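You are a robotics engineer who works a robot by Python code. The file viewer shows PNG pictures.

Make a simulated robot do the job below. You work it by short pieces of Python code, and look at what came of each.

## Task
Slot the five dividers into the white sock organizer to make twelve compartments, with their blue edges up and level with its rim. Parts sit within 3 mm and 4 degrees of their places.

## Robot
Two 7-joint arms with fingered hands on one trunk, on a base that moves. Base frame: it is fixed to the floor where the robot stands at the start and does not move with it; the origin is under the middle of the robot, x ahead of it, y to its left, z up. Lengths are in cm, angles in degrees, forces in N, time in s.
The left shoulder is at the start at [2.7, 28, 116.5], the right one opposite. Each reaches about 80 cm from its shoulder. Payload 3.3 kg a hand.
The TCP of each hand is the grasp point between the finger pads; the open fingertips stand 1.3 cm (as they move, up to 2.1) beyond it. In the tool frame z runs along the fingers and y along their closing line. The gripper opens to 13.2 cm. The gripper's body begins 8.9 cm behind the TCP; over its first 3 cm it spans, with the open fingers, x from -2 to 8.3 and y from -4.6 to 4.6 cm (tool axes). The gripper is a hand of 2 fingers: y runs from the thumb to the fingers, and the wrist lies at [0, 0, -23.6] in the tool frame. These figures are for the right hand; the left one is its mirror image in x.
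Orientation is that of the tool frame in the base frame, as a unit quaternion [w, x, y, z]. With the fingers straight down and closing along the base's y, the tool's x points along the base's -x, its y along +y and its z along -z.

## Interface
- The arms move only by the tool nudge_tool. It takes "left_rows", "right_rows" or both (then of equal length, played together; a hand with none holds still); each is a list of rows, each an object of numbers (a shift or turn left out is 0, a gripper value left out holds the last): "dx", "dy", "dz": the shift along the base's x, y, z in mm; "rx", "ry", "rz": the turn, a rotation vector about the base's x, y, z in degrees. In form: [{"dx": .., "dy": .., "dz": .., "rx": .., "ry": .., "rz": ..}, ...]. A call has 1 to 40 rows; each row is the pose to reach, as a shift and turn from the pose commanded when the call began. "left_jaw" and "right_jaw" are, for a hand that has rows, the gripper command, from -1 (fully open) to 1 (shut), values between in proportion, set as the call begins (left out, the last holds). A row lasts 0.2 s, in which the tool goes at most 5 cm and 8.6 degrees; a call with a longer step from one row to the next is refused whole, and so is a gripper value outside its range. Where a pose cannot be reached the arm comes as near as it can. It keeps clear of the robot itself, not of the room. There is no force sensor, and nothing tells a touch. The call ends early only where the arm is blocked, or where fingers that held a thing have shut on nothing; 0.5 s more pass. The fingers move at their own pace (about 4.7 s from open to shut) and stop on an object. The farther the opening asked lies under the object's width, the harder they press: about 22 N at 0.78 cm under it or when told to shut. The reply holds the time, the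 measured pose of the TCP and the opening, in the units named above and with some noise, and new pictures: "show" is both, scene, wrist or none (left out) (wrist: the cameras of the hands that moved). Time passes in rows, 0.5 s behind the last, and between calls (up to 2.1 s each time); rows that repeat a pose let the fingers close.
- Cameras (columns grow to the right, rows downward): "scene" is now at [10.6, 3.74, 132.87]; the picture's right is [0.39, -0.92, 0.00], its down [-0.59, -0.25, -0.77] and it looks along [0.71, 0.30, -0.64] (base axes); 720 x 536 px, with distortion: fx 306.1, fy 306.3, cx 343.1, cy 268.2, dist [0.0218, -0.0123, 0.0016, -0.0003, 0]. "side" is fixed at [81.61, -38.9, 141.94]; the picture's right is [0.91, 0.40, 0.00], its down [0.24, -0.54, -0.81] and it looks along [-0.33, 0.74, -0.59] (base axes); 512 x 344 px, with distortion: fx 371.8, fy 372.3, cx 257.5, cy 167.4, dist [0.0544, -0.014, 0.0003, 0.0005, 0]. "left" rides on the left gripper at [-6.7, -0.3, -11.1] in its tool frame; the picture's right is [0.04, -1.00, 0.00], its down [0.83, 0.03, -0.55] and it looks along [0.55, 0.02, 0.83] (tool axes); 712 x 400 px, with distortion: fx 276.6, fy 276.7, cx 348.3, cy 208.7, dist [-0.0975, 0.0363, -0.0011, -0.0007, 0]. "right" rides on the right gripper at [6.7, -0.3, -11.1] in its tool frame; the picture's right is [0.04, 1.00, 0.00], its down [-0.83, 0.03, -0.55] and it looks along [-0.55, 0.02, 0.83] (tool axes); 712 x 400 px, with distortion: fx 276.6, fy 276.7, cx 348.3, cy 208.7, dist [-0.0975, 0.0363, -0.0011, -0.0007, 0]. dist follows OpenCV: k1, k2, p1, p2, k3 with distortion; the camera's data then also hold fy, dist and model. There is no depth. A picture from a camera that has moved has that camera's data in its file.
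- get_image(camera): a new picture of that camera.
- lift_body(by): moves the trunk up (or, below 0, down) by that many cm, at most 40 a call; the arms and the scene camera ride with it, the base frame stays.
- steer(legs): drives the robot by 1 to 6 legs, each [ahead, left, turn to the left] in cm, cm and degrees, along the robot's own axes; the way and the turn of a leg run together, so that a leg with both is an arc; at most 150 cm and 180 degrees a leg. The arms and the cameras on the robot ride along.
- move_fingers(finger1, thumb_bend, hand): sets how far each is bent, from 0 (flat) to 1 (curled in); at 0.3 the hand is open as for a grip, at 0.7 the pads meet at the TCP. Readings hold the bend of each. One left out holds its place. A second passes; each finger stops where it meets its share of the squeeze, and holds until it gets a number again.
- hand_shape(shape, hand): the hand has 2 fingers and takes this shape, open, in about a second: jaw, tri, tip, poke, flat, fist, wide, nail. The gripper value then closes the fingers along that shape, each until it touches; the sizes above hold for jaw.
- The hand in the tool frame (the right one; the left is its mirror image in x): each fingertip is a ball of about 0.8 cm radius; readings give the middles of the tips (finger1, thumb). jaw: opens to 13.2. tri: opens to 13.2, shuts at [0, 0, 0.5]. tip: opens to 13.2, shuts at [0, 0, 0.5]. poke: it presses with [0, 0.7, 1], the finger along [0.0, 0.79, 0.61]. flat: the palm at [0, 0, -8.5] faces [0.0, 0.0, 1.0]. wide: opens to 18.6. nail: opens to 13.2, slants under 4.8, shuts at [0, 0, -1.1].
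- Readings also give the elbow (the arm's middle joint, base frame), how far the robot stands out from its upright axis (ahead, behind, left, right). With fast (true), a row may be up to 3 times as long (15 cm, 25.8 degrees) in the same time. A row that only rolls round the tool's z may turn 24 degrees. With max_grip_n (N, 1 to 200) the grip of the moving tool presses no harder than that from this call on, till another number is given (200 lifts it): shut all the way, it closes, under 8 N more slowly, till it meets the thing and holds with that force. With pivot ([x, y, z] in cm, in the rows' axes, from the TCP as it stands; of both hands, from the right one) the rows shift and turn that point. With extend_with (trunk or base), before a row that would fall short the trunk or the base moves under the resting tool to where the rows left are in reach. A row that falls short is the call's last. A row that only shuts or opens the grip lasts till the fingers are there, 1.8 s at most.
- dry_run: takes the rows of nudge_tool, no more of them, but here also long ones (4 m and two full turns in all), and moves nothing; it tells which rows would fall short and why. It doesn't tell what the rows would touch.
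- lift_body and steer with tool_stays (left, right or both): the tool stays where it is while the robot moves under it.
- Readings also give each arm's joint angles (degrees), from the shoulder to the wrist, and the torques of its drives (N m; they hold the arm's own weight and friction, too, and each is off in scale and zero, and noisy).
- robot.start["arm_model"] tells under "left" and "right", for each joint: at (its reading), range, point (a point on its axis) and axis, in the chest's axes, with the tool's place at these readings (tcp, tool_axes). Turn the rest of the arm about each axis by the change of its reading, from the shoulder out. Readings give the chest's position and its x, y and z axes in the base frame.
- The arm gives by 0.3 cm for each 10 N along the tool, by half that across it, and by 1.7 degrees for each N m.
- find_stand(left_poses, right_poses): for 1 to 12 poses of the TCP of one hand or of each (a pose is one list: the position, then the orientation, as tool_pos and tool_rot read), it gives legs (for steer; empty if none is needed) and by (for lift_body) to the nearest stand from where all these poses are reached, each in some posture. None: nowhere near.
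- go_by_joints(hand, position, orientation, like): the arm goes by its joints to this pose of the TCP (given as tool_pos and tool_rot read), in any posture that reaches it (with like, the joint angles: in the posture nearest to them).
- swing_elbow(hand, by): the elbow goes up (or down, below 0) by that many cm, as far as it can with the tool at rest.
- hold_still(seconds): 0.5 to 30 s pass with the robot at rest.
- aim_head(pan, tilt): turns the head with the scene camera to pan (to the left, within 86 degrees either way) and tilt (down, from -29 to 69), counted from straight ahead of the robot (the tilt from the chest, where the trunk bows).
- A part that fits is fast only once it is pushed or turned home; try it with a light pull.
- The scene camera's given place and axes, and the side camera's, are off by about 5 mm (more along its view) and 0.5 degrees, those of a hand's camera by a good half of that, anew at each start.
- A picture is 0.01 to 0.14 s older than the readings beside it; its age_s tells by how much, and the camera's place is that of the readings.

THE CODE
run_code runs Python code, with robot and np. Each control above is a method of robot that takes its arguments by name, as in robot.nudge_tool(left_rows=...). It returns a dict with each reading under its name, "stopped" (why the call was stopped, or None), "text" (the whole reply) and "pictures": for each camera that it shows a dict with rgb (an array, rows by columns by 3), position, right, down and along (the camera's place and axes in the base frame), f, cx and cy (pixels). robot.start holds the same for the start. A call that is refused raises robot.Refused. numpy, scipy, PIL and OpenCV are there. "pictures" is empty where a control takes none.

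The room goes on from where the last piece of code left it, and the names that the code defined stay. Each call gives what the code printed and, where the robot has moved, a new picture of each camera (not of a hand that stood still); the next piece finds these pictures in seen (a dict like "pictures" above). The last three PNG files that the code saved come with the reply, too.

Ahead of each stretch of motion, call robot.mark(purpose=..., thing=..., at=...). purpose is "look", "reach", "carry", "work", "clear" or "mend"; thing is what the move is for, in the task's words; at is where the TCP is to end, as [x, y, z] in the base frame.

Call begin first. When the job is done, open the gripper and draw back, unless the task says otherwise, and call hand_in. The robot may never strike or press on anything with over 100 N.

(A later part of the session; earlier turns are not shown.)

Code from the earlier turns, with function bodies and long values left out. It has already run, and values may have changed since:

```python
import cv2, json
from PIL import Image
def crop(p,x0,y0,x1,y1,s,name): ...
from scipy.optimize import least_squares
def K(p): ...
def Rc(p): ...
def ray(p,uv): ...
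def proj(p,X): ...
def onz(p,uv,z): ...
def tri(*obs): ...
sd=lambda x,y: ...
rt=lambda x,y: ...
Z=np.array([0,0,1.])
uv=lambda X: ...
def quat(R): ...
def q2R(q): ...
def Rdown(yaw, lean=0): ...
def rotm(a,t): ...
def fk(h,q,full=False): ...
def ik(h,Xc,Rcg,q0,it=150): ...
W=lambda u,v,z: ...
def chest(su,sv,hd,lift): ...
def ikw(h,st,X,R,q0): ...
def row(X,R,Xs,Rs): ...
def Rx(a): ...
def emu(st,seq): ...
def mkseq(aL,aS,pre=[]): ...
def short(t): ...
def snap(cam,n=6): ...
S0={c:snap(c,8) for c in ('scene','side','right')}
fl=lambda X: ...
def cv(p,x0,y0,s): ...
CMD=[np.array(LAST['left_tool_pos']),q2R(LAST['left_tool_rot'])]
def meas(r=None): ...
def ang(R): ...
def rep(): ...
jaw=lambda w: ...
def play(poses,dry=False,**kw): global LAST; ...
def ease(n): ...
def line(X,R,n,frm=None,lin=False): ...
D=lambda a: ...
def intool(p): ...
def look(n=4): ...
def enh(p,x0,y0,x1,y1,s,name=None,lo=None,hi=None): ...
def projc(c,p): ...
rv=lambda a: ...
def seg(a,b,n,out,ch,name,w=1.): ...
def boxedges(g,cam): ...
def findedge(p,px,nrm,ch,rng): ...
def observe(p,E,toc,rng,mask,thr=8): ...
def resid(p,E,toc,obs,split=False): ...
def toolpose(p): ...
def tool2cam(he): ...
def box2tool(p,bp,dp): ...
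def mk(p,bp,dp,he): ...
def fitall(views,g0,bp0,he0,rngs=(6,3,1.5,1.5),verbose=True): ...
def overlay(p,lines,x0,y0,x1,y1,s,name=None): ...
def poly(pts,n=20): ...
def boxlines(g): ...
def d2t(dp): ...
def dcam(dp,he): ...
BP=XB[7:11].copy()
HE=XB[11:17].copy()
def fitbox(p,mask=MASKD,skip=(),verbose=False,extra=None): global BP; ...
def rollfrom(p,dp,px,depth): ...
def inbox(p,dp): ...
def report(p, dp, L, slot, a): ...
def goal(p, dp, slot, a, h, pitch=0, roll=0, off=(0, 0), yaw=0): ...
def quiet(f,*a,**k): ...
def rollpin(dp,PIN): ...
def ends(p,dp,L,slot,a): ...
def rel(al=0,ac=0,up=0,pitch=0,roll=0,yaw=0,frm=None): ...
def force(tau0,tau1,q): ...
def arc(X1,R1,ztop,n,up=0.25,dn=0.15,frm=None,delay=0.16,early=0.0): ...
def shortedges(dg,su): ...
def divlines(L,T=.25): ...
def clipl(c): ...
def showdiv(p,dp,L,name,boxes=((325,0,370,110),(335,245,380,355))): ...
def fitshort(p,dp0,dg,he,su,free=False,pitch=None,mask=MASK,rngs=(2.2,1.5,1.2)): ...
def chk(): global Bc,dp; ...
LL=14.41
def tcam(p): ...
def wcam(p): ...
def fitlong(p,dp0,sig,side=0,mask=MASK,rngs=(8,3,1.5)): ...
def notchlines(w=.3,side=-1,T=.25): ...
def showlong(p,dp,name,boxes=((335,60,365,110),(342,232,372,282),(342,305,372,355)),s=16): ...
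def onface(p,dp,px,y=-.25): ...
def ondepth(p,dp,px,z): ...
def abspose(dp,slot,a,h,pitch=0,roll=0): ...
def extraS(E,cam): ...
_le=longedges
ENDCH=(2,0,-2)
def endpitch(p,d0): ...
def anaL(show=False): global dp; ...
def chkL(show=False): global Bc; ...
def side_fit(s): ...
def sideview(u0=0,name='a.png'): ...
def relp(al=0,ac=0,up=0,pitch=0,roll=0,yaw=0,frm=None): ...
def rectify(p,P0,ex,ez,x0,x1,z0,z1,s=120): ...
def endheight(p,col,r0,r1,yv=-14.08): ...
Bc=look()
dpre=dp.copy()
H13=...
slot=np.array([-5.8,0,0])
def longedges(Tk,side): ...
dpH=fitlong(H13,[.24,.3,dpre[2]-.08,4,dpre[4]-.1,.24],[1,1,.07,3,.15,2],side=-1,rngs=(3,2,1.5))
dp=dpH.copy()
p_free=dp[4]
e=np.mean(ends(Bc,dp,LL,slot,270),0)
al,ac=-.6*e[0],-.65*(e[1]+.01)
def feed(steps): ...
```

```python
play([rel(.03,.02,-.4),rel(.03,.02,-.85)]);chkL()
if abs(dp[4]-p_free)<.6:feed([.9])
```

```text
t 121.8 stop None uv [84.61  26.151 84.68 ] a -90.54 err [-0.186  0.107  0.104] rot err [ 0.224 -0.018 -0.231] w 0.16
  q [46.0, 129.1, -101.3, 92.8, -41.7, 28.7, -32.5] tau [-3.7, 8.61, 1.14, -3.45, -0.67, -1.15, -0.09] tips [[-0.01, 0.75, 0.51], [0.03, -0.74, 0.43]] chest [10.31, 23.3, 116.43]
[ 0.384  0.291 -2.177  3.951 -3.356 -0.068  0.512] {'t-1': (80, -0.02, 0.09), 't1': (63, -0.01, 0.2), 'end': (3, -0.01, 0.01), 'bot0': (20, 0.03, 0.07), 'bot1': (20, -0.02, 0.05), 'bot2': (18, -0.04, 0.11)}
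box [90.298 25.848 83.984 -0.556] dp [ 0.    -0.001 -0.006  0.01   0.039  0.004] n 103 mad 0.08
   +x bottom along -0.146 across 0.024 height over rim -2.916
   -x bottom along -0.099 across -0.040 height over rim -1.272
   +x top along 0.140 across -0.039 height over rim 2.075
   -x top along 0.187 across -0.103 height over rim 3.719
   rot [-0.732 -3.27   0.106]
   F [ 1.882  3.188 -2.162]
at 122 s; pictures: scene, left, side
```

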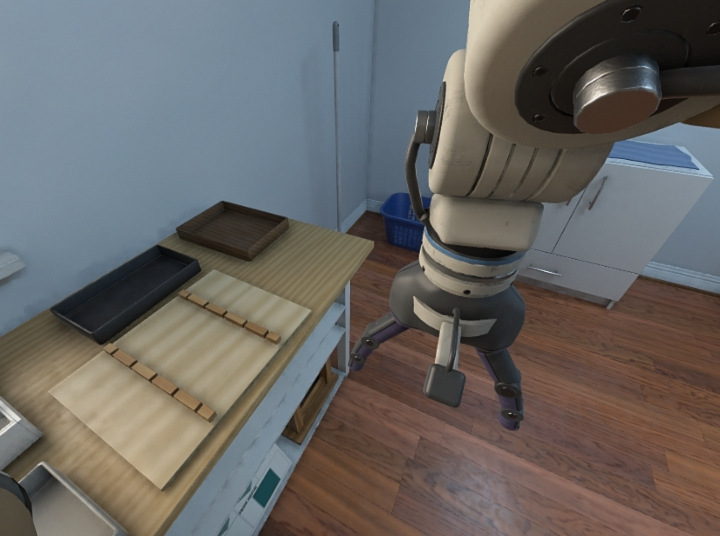

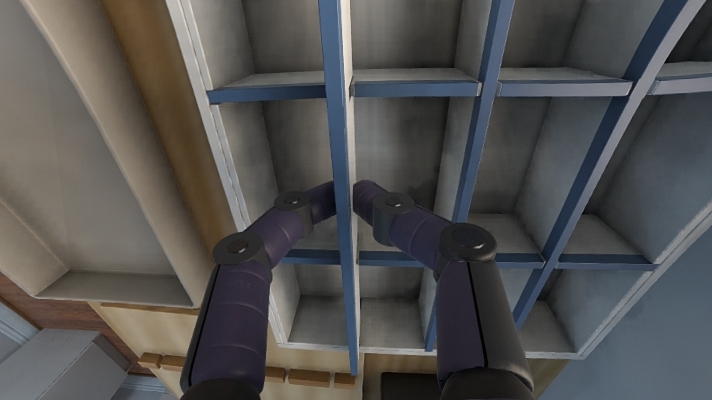

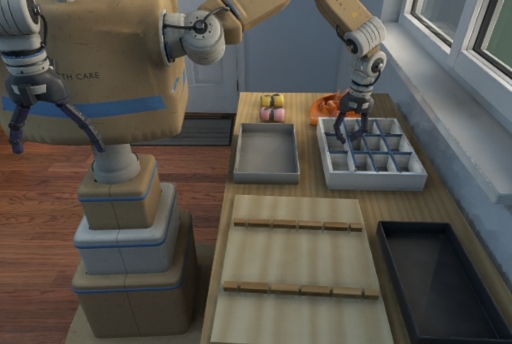

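```python
play([relp(.07,.02,0,pitch=.2),relp(.13,.04,0,pitch=.4)]);chkL()
```

```text
t 122.6 stop None uv [84.62  26.255 84.55 ] a -89.95 err [-0.135  0.338 -0.026] rot err [ 0.17  -0.336  0.329] w 0.16
  q [46.6, 129.5, -101.6, 93.3, -41.3, 28.3, -32.1] tau [-2.76, 8.32, 2.26, -2.15, 0.0, -0.09, -0.14] tips [[-0.01, 0.75, 0.51], [0.03, -0.74, 0.43]] chest [10.38, 23.42, 116.42]
[ 0.245  0.287 -2.177  4.128 -0.164  0.621  0.513] {'t-1': (81, -0.02, 0.08), 't1': (75, -0.01, 0.21), 'end': (3, 0.01, 0.01), 'bot0': (20, 0.02, 0.03), 'bot1': (20, 0.0, 0.02), 'bot2': (17, -0.06, 0.07)}
box [90.33  25.969 83.996 -0.511] dp [ 0.002 -0.001 -0.001 -0.029  0.022  0.004] n 101 mad 0.08
   +x bottom along 0.033 across 0.007 height over rim -2.099
   -x bottom along 0.034 across -0.037 height over rim -2.294
   +x top along -0.001 across -0.016 height over rim 2.900
   -x top along -0.000 across -0.060 height over rim 2.706
   rot [-0.259  0.387  0.089]
   F [-0.952 -0.305  1.421]
at 123 s; pictures: scene, side
```

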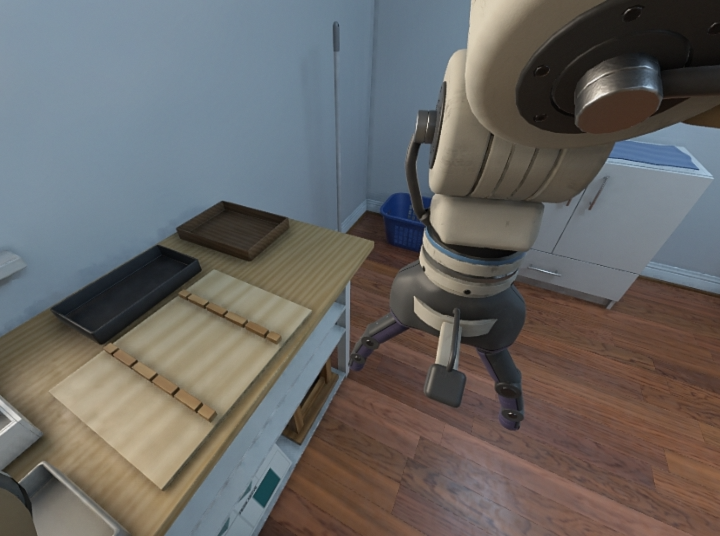

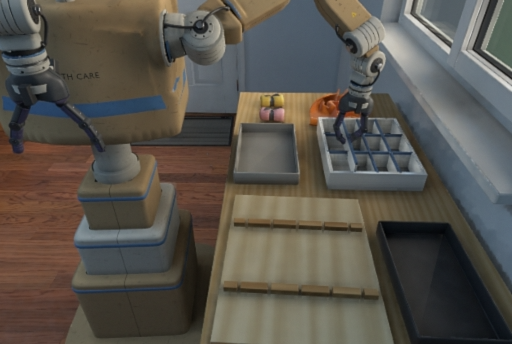

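```python
play([rel(-.02,.01,-.4),rel(-.02,.01,-.8)]);chkL()
if abs(dp[4]-p_free)<.6 and np.mean(ends(Bc,dp,LL,slot,270),0)[2]<-2.85:feed([.9])
```

```text
t 123.2 stop None uv [84.736 26.142 83.85 ] a -90.11 err [-0.01   0.205  0.074] rot err [ 0.005 -0.304  0.176] w 0.16
  q [47.5, 128.7, -103.0, 93.0, -40.5, 27.6, -32.0] tau [-2.63, 7.66, 2.65, -1.84, 0.25, 0.11, -0.09] tips [[-0.01, 0.75, 0.51], [0.03, -0.74, 0.43]] chest [10.39, 23.43, 116.42]
[ 0.237  0.285 -2.176  4.08   0.004  0.51   0.516] {'t-1': (81, -0.0, 0.11), 't1': (58, -0.02, 0.2), 'end': (3, -0.01, 0.01), 'bot0': (20, 0.02, 0.03), 'bot1': (20, 0.02, 0.02), 'bot2': (19, -0.07, 0.24)}
box [90.421 25.829 84.005 -0.552] dp [ 0.    -0.     0.002 -0.07   0.058  0.004] n 98 mad 0.11
   +x bottom along 0.027 across 0.054 height over rim -2.776
   -x bottom along 0.029 across 0.016 height over rim -3.126
   +x top along -0.034 across 0.022 height over rim 2.223
   -x top along -0.031 across -0.016 height over rim 1.874
   rot [-0.356  0.695  0.078]
   F [-1.159 -1.348  0.672]
t 124.0 stop None uv [84.722 26.213 83.06 ] a -90.11 err [-0.041  0.262  0.184] rot err [ 0.163 -0.336  0.17 ] w 0.16
  q [48.4, 127.6, -104.6, 92.3, -39.7, 26.9, -31.9] tau [-2.87, 7.45, 2.71, -2.07, 0.15, 0.06, -0.07] tips [[-0.01, 0.75, 0.51], [0.03, -0.74, 0.43]] chest [10.38, 23.42, 116.42]
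[ 0.209  0.295 -2.178  4.114  0.664  0.629  0.528] {'t-1': (81, -0.01, 0.08), 't1': (33, -0.04, 0.24), 'end': (3, 0.01, 0.03), 'bot0': (20, -0.01, 0.03), 'bot1': (19, -0.01, 0.16), 'bot2': (17, -0.1, 0.28)}
box [90.377 25.904 84.004 -0.551] dp [ 0.001 -0.001  0.002 -0.024  0.005  0.002] n 91 mad 0.08
   +x bottom along 0.062 across 0.023 height over rim -3.461
   -x bottom along 0.069 across -0.021 height over rim -4.115
   +x top along -0.051 across -0.001 height over rim 1.538
   -x top along -0.044 across -0.045 height over rim 0.884
   rot [-0.276  1.299  0.091]
   F [-0.708 -1.111  0.018]
at 124 s; pictures: scene, left, side
```

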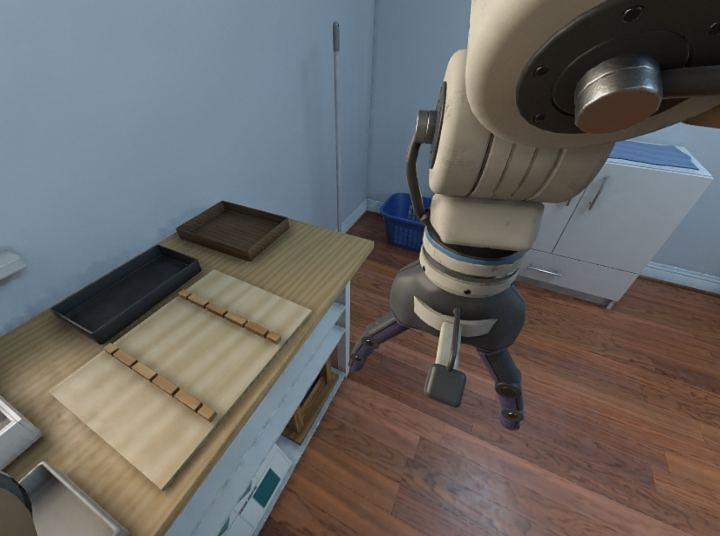

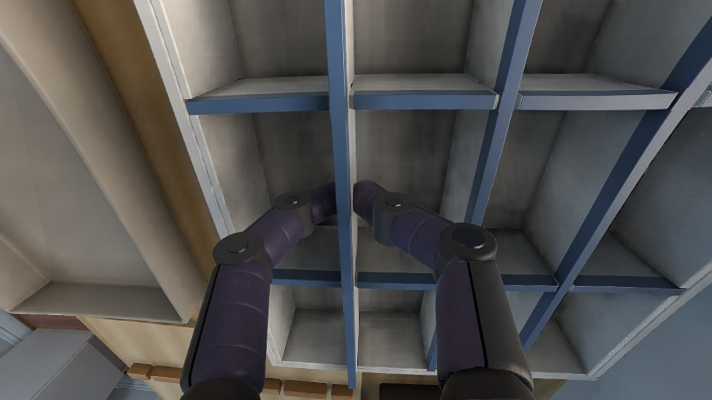

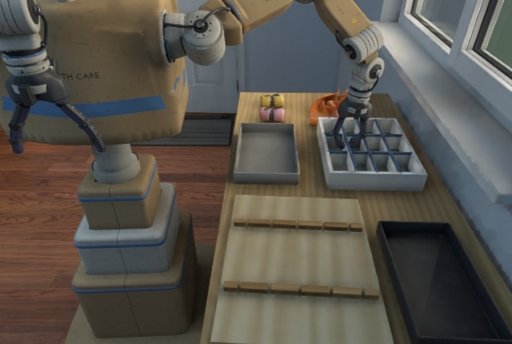

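```python
play([rel(-.04,0,-.35,pitch=-.15),rel(-.05,0,-.8,pitch=-.2),rel(-.05,0,-1.2,pitch=-.2),rel(-.05,0,-1.5,pitch=-.2)]);chkL()
```

```text
t 125.1 stop None uv [84.626 26.112 81.68 ] a -90.11 err [-0.137  0.121  0.304] rot err [-0.195 -0.303  0.192] w 0.2
  q [49.9, 125.9, -107.2, 91.3, -38.2, 26.1, -31.7] tau [-2.58, 5.9, 1.25, -1.8, 0.1, -0.19, -0.12] tips [[-0.01, 0.75, 0.51], [0.03, -0.74, 0.43]] chest [10.27, 23.36, 116.5]
[ 0.259  0.3   -2.172  3.707 -0.518  0.63   0.548] {'t-1': (77, 0.04, 0.16), 't1': (30, 0.14, 0.31), 'end': (3, -0.03, 0.0), 'bot0': (20, 0.01, 0.04), 'bot1': (17, -0.08, 0.26), 'bot2': (12, 0.33, 0.35)}
box [90.308 25.841 83.969 -0.597] dp [ 0.001 -0.    -0.011 -0.046  0.025  0.002] n 68 mad 0.07
   +x bottom along 0.008 across 0.118 height over rim -4.992
   -x bottom along 0.008 across 0.059 height over rim -5.054
   +x top along -0.003 across 0.059 height over rim 0.008
   -x top along -0.003 across -0.000 height over rim -0.055
   rot [-0.677  0.123  0.119]
   F [-0.071  0.113 -7.981]
at 125 s; pictures: scene, left, side
```

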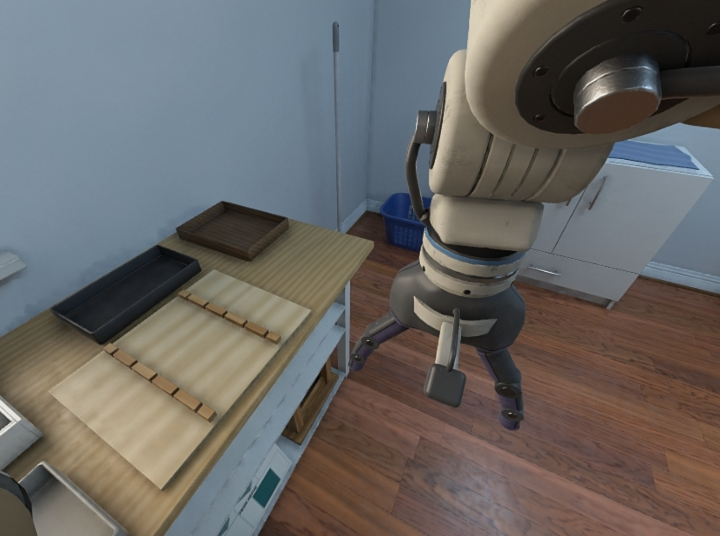

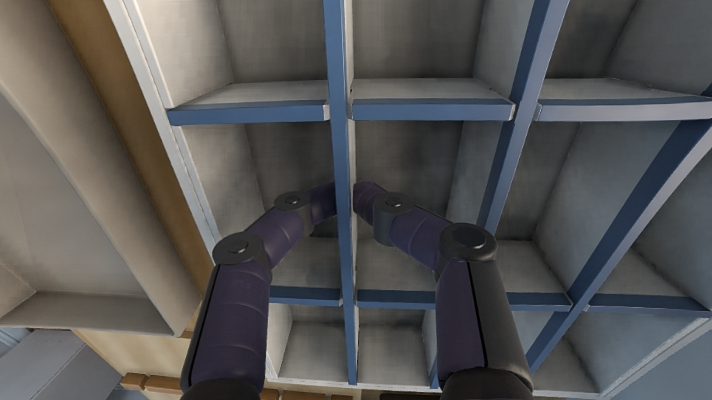

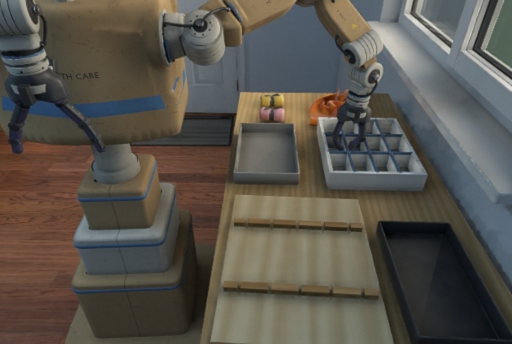

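```python
Xg=W(80,34,100)
ps=[(CMD[0]+z*Z,CMD[1]) for z in (1.2,3.2)]
ps+=[(X*[1,1,0]+Z*(ps[1][0][2]+(100-ps[1][0][2])*np.sin(np.pi/2*(i+1)/10)),R) for i,(X,R) in enumerate(line(Xg,Rx(270),10,frm=ps[1]))]
t_=play(ps,dry=True);print(t_)
if 'every row' in t_:
    robot.mark(purpose='clear',thing='third long divider',at=fl(Xg))
    play([(CMD[0].copy(),CMD[1])],left_jaw=jaw(2.2))
    play(ps,left_jaw=-1)
    Bf=look();crop(Bf,250,0,650,330,4,'b.png');sideview(-5.8)
```

```text
every row is in reach
left fingertips at the last pose, as now bent (base frame): [[60.1, 61.7, 99.6], [61.5, 62.3, 99.7]]
t 126.2 stop None uv [84.604 26.348 81.36 ] a -90.11 err [-0.159  0.357 -0.016] rot err [-0.195 -0.303  0.192] w 2.44
  q [50.2, 125.8, -107.5, 91.4, -38.0, 25.7, -31.6] tau [-3.37, 7.46, 1.94, -2.54, -0.12, 0.09, -0.1] tips [[-0.02, 1.87, 0.47], [-0.01, -1.96, 0.45]] chest [10.33, 23.35, 116.41]
t 130.7 stop None uv [ 79.856  34.037 100.15 ] a -90.07 err [-0.144  0.037  0.15 ] rot err [ 0.159 -0.031 -0.066] w 13.21
  q [-9.8, 138.0, -137.1, 103.6, 53.3, 39.4, -6.9] tau [-1.96, 9.4, -4.52, -3.45, -0.11, 0.03, -0.11] tips [[0.01, 7.48, 0.5], [0.01, -7.55, 0.51]] chest [10.45, 23.34, 116.31]
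side box [90.148 25.308 84.452 -0.254] {'f': (30, -0.03), 'l': (12, 0.14), 'l2': (12, 0.05), 'rb': (20, 0.15), 'nb': (20, -0.11), 'c': (6, -0.21)}
at 131 s; pictures: scene, left, side, b.png, a.png
```

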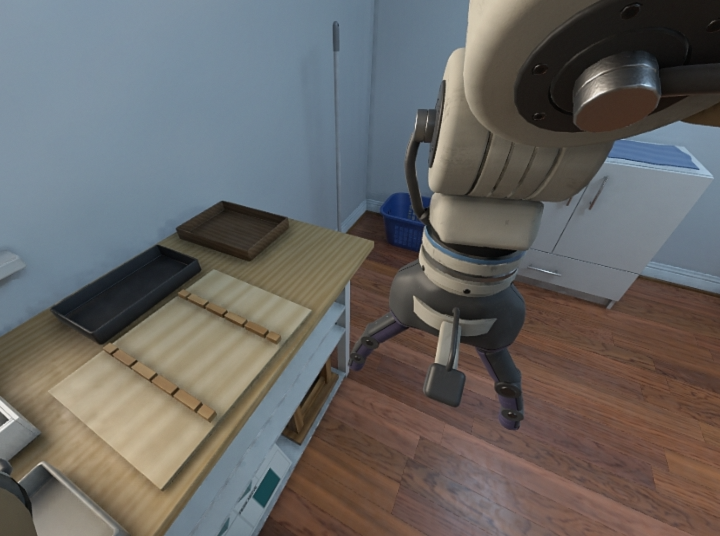

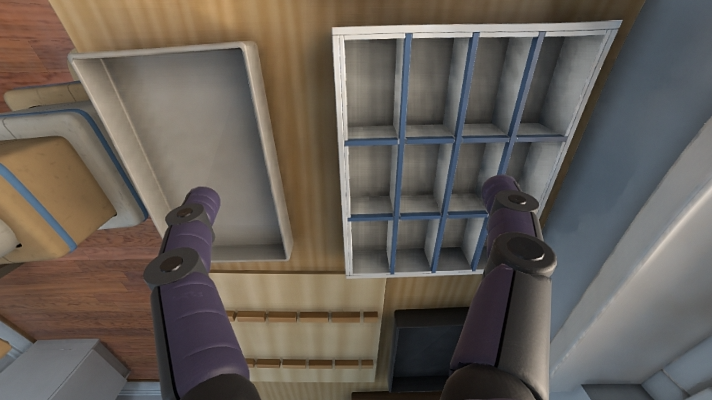

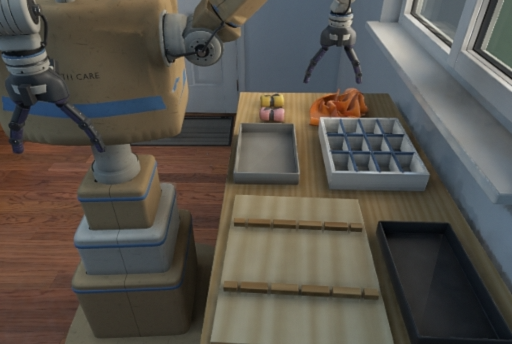

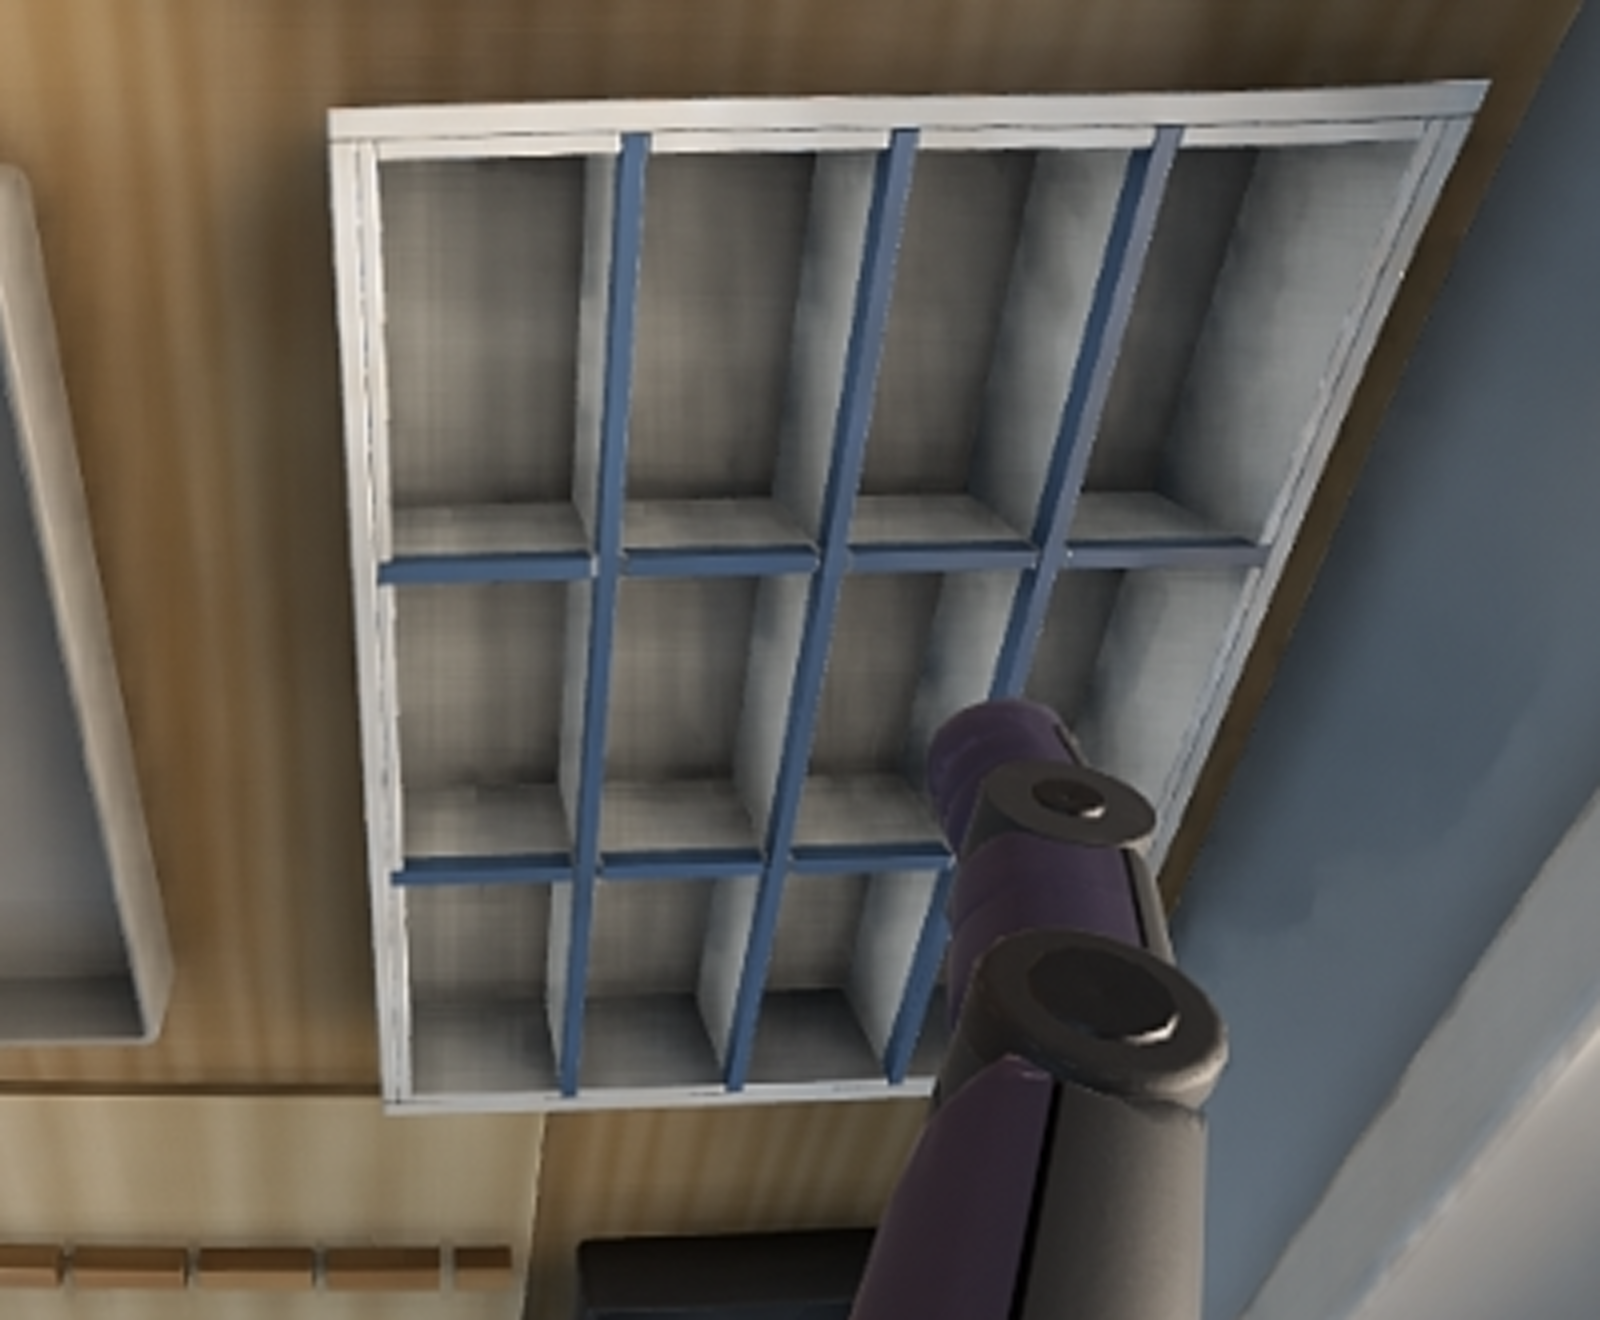

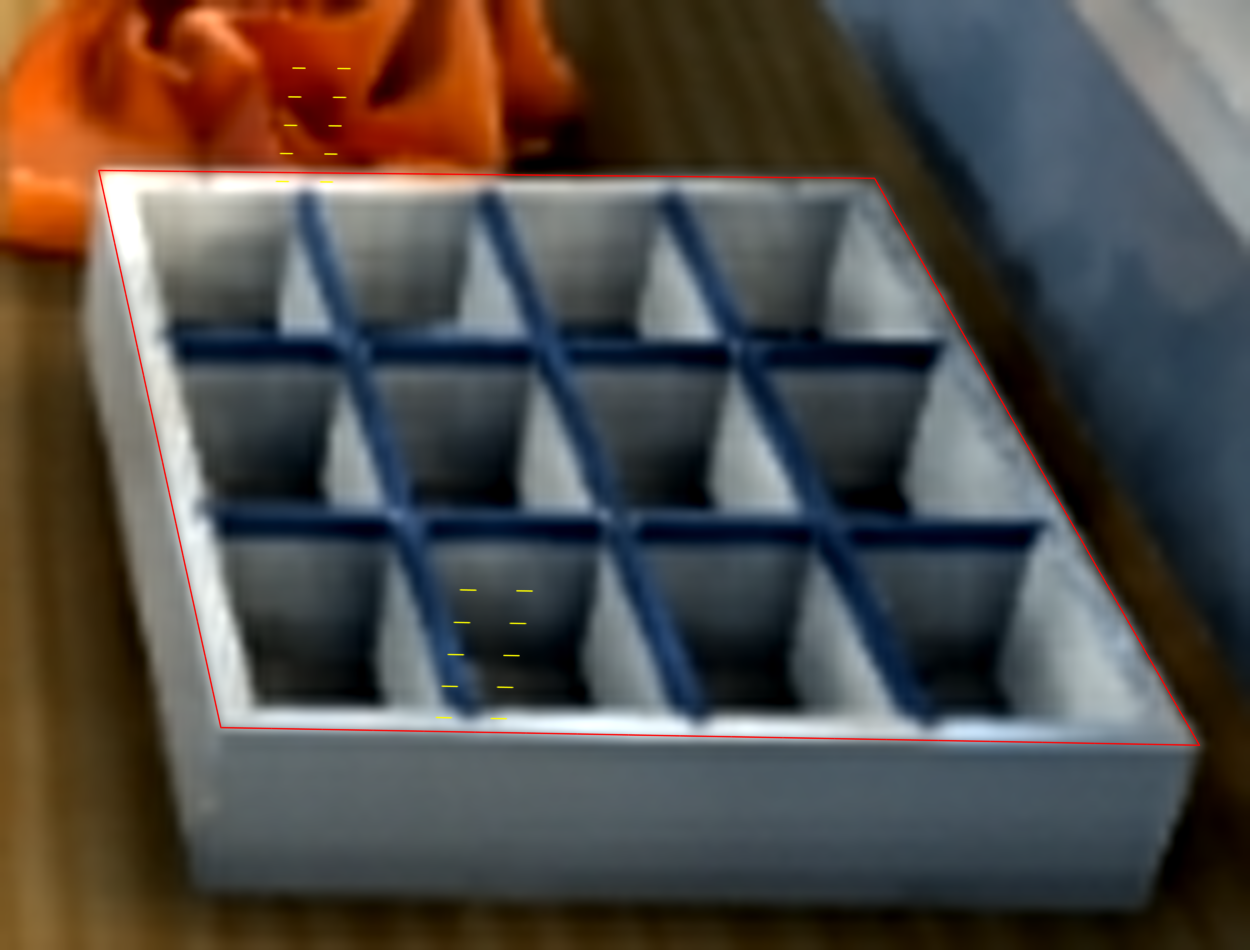

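```python
MF=np.zeros((400,712),np.uint8);cv2.fillPoly(MF,[np.array([(478,172),(520,170),(545,200),(562,260),(555,400),(435,400),(480,262)])],1)
BP[:]=[90.95,25.82,84.0,-0.6]
fitbox(Bf,mask=MF,skip=('sv','su','bk'),verbose=True)
f=mk(Bf,Bf['bx'][:4],Bf['bx'][4:],HE)
E=[]
for k in (-1,0,1):
    for n,(a,b) in dict(A=(-13.5,-6),B=(6,13.5)).items():E.append(seg((k*5.8-.25,a,-.8),(k*5.8-.25,b,-.8),12,(1,0,0),0,f'long{k}{n}'))
for k in (-1,1):
    for n,(a,b) in dict(A=(-11,-7),B=(7,10.5) if k>0 else (1.5,4)).items():E.append(seg((a,k*4.79+.25,-.8),(b,k*4.79+.25,-.8),8,(0,-1,0),0,f'short{k}{n}'))
O=observe(Bf,E,f,2.5,MF,4)
r0=resid(Bf,E,f,O,True);r1=resid(Bf,E,lambda Q:f(Q+[0,0,.1]),O,True)
for k in r0:print(k,'px %.2f'%np.median(r0[k]),'-> height offset (mm), if all were height: %.1f'%np.median(-r0[k]/(r1[k]-r0[k])))
s=snap('side',4);crop(np.hstack([S0['side']['rgb'][80:,190:],s['rgb'][80:,190:]]),0,0,644,264,2.5,'a.png')
```

```text
box [90.721 25.998 84.182 -0.555] dp [ 0.002 -0.002  0.066 -0.203  0.015  0.001] n 200 mad 0.08
{'ou-1': (60, -0.03), 'ov-1': (45, 0.02), 'ou1': (35, -0.08), 'ov1': (60, -0.0)}
long-1A px -0.08 -> height offset (mm), if all were height: 0.6
long-1B px -0.11 -> height offset (mm), if all were height: 0.6
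long0A px -0.43 -> height offset (mm), if all were height: 1.6
long0B px -0.63 -> height offset (mm), if all were height: 1.7
long1A px -0.13 -> height offset (mm), if all were height: 0.3
long1B px -0.21 -> height offset (mm), if all were height: 0.4
short-1A px -0.12 -> height offset (mm), if all were height: 0.3
short-1B px -0.03 -> height offset (mm), if all were height: 0.1
short1A px -1.02 -> height offset (mm), if all were height: 3.2
short1B px -0.42 -> height offset (mm), if all were height: 1.3
at 131 s; pictures: a.png
```

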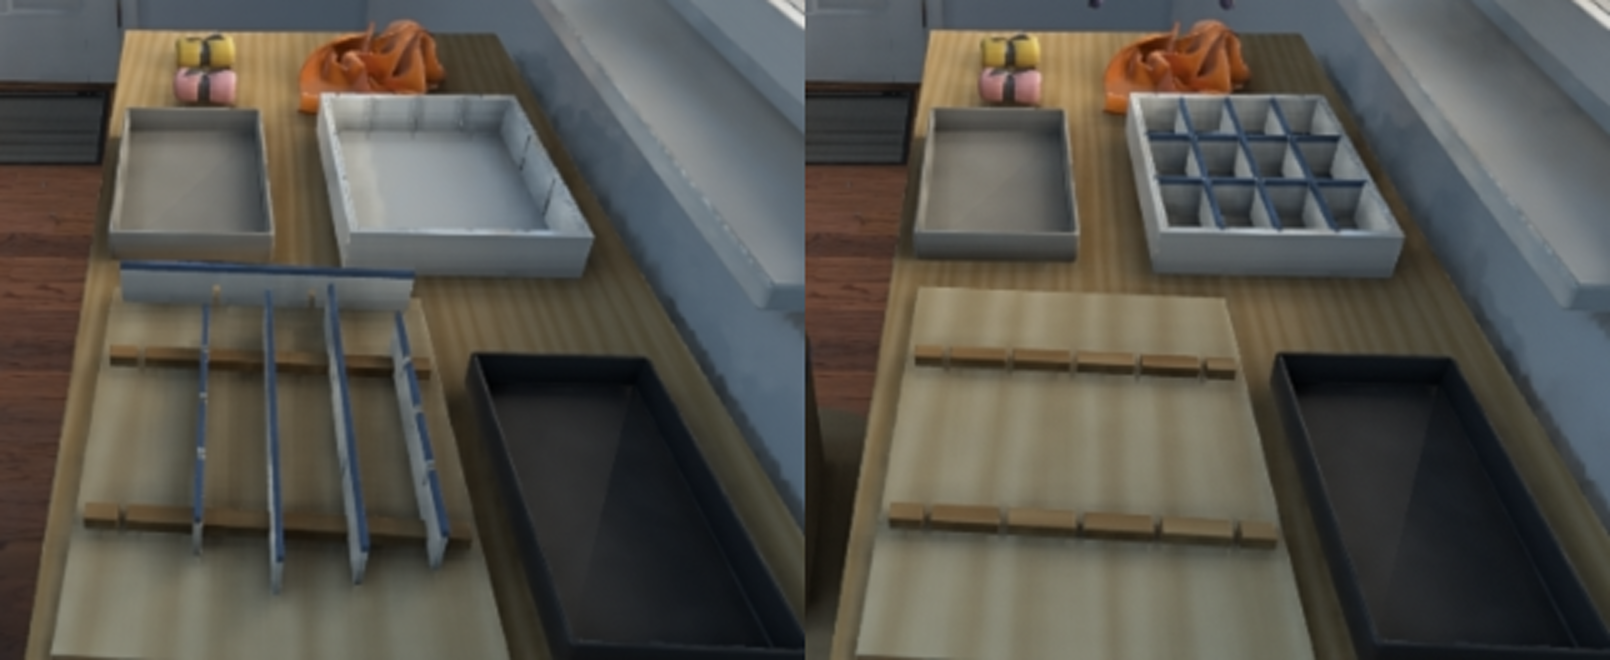

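```python
s=snap('side',10);fs=side_fit(s)
for k in (-1,1):
  for n,(a,b) in dict(A=(-10.5,-7),M=(-4.5,-1.5),N=(1.5,4.5),B=(7.3,10.3)).items():
    Eh=[seg((a,k*4.79-.25,0),(b,k*4.79-.25,0),8,(0,1,0),0,'top'),seg((a,k*4.79+.25,-.8),(b,k*4.79+.25,-.8),8,(0,-1,0),0,'band')]
    Es=[seg((a,k*4.79-.25,-.8),(b,k*4.79-.25,-.8),8,(0,0,1),0,'band')]
    Oh=observe(Bf,Eh,f,2.5,MF,3);Os=observe(s,Es,fs,1.5,None,3)
    if all(o is None for o in Oh) or Os[0] is None:continue
    F=lambda x:np.r_[resid(Bf,Eh,lambda Q:f(Q+[0,*x]),Oh),resid(s,Es,lambda Q:fs(Q+[0,*x]),Os)]
    print('short',k,n,'sideways, height (mm):',least_squares(F,[0,0]).x*10,{a:round(float(np.median(b)),2) for a,b in resid(Bf,Eh,f,Oh,True).items()})
ls=[(projc(clipl(f(poly([(k*5.8+e*.25,-LL,0),(k*5.8+e*.25,LL,0)]))),Bf),(255,0,0)) for k in (-1,0,1) for e in (-1,1)]+[(projc(clipl(f(poly([(-11.68,k*4.79+e*.25,0),(11.68,k*4.79+e*.25,0)]))),Bf),(255,0,0)) for k in (-1,1) for e in (-1,1)]
Image.fromarray(np.vstack([overlay(Bf,ls,335,120,580,160,7),enh(Bf,335,120,580,160,7),enh(Bf,335,250,580,285,7)])).save('a.png')
```

```text
side box [90.149 25.31  84.451 -0.251] {'f': (30, -0.03), 'l': (12, 0.14), 'l2': (12, 0.05), 'rb': (20, 0.15), 'nb': (20, -0.11), 'c': (6, -0.2)}
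short -1 A sideways, height (mm): [0.063 0.23 ] {'top': 0.02, 'band': -0.18}
short -1 M sideways, height (mm): [0.254 0.317] {'top': -0.08, 'band': -0.04}
short -1 N sideways, height (mm): [0.281 0.334] {'top': -0.11, 'band': -0.03}
short 1 A sideways, height (mm): [-1.124  0.084] {'top': 1.05, 'band': -1.01}
short 1 M sideways, height (mm): [-1.193  0.22 ] {'top': 2.28, 'band': -0.75}
short 1 N sideways, height (mm): [-0.903  0.571] {'top': 2.1, 'band': -0.51}
short 1 B sideways, height (mm): [-0.812  0.597] {'top': 1.47, 'band': -0.41}
at 131 s; pictures: a.png
```

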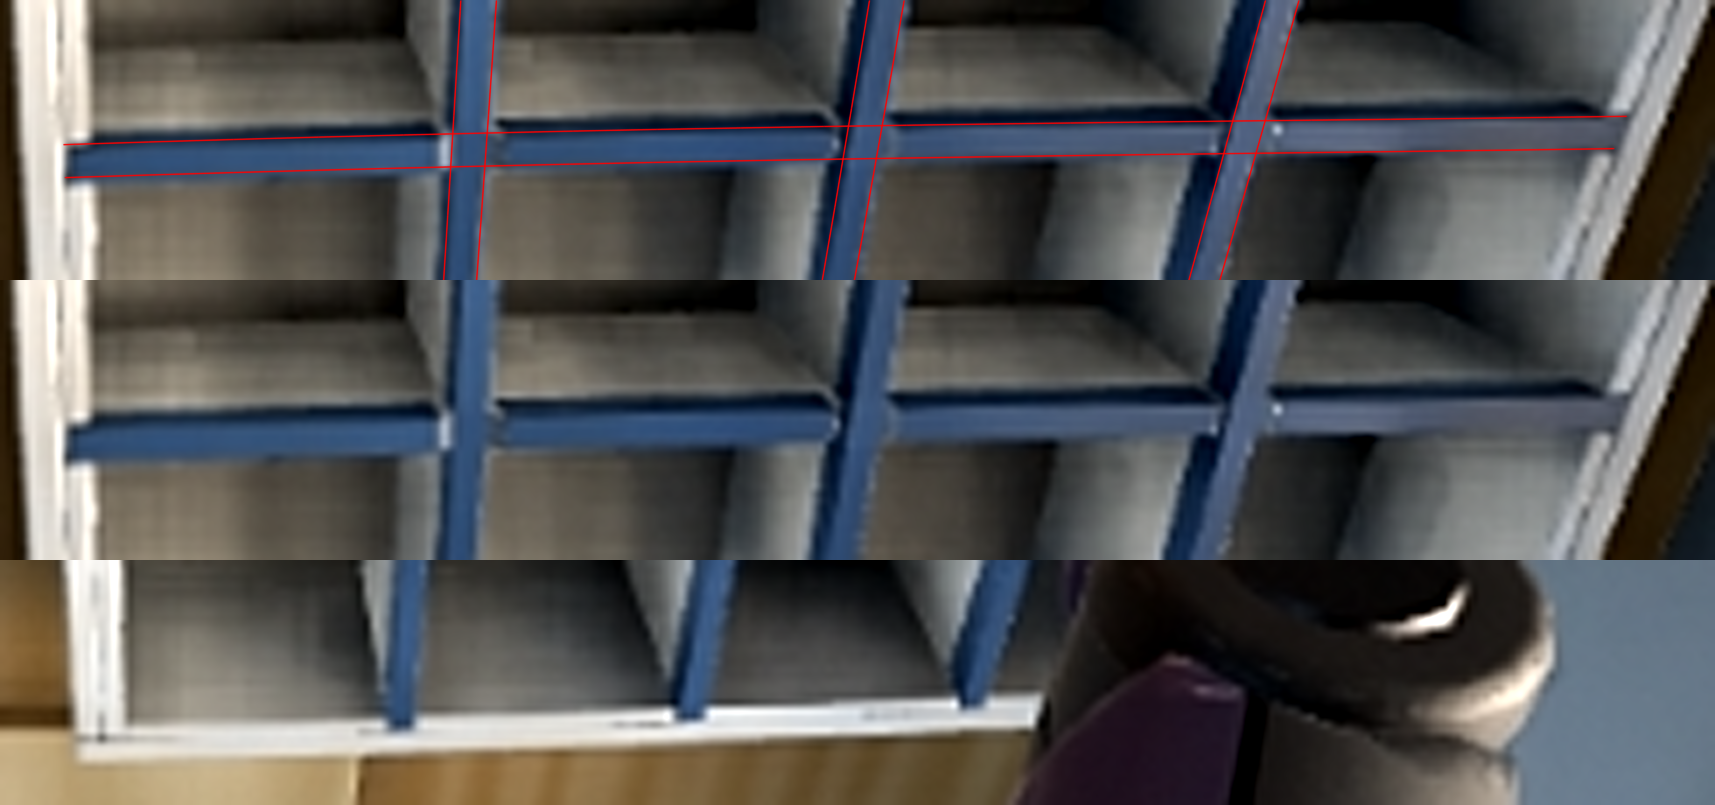

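Request:
hand_in()

```text
Handed in.
```

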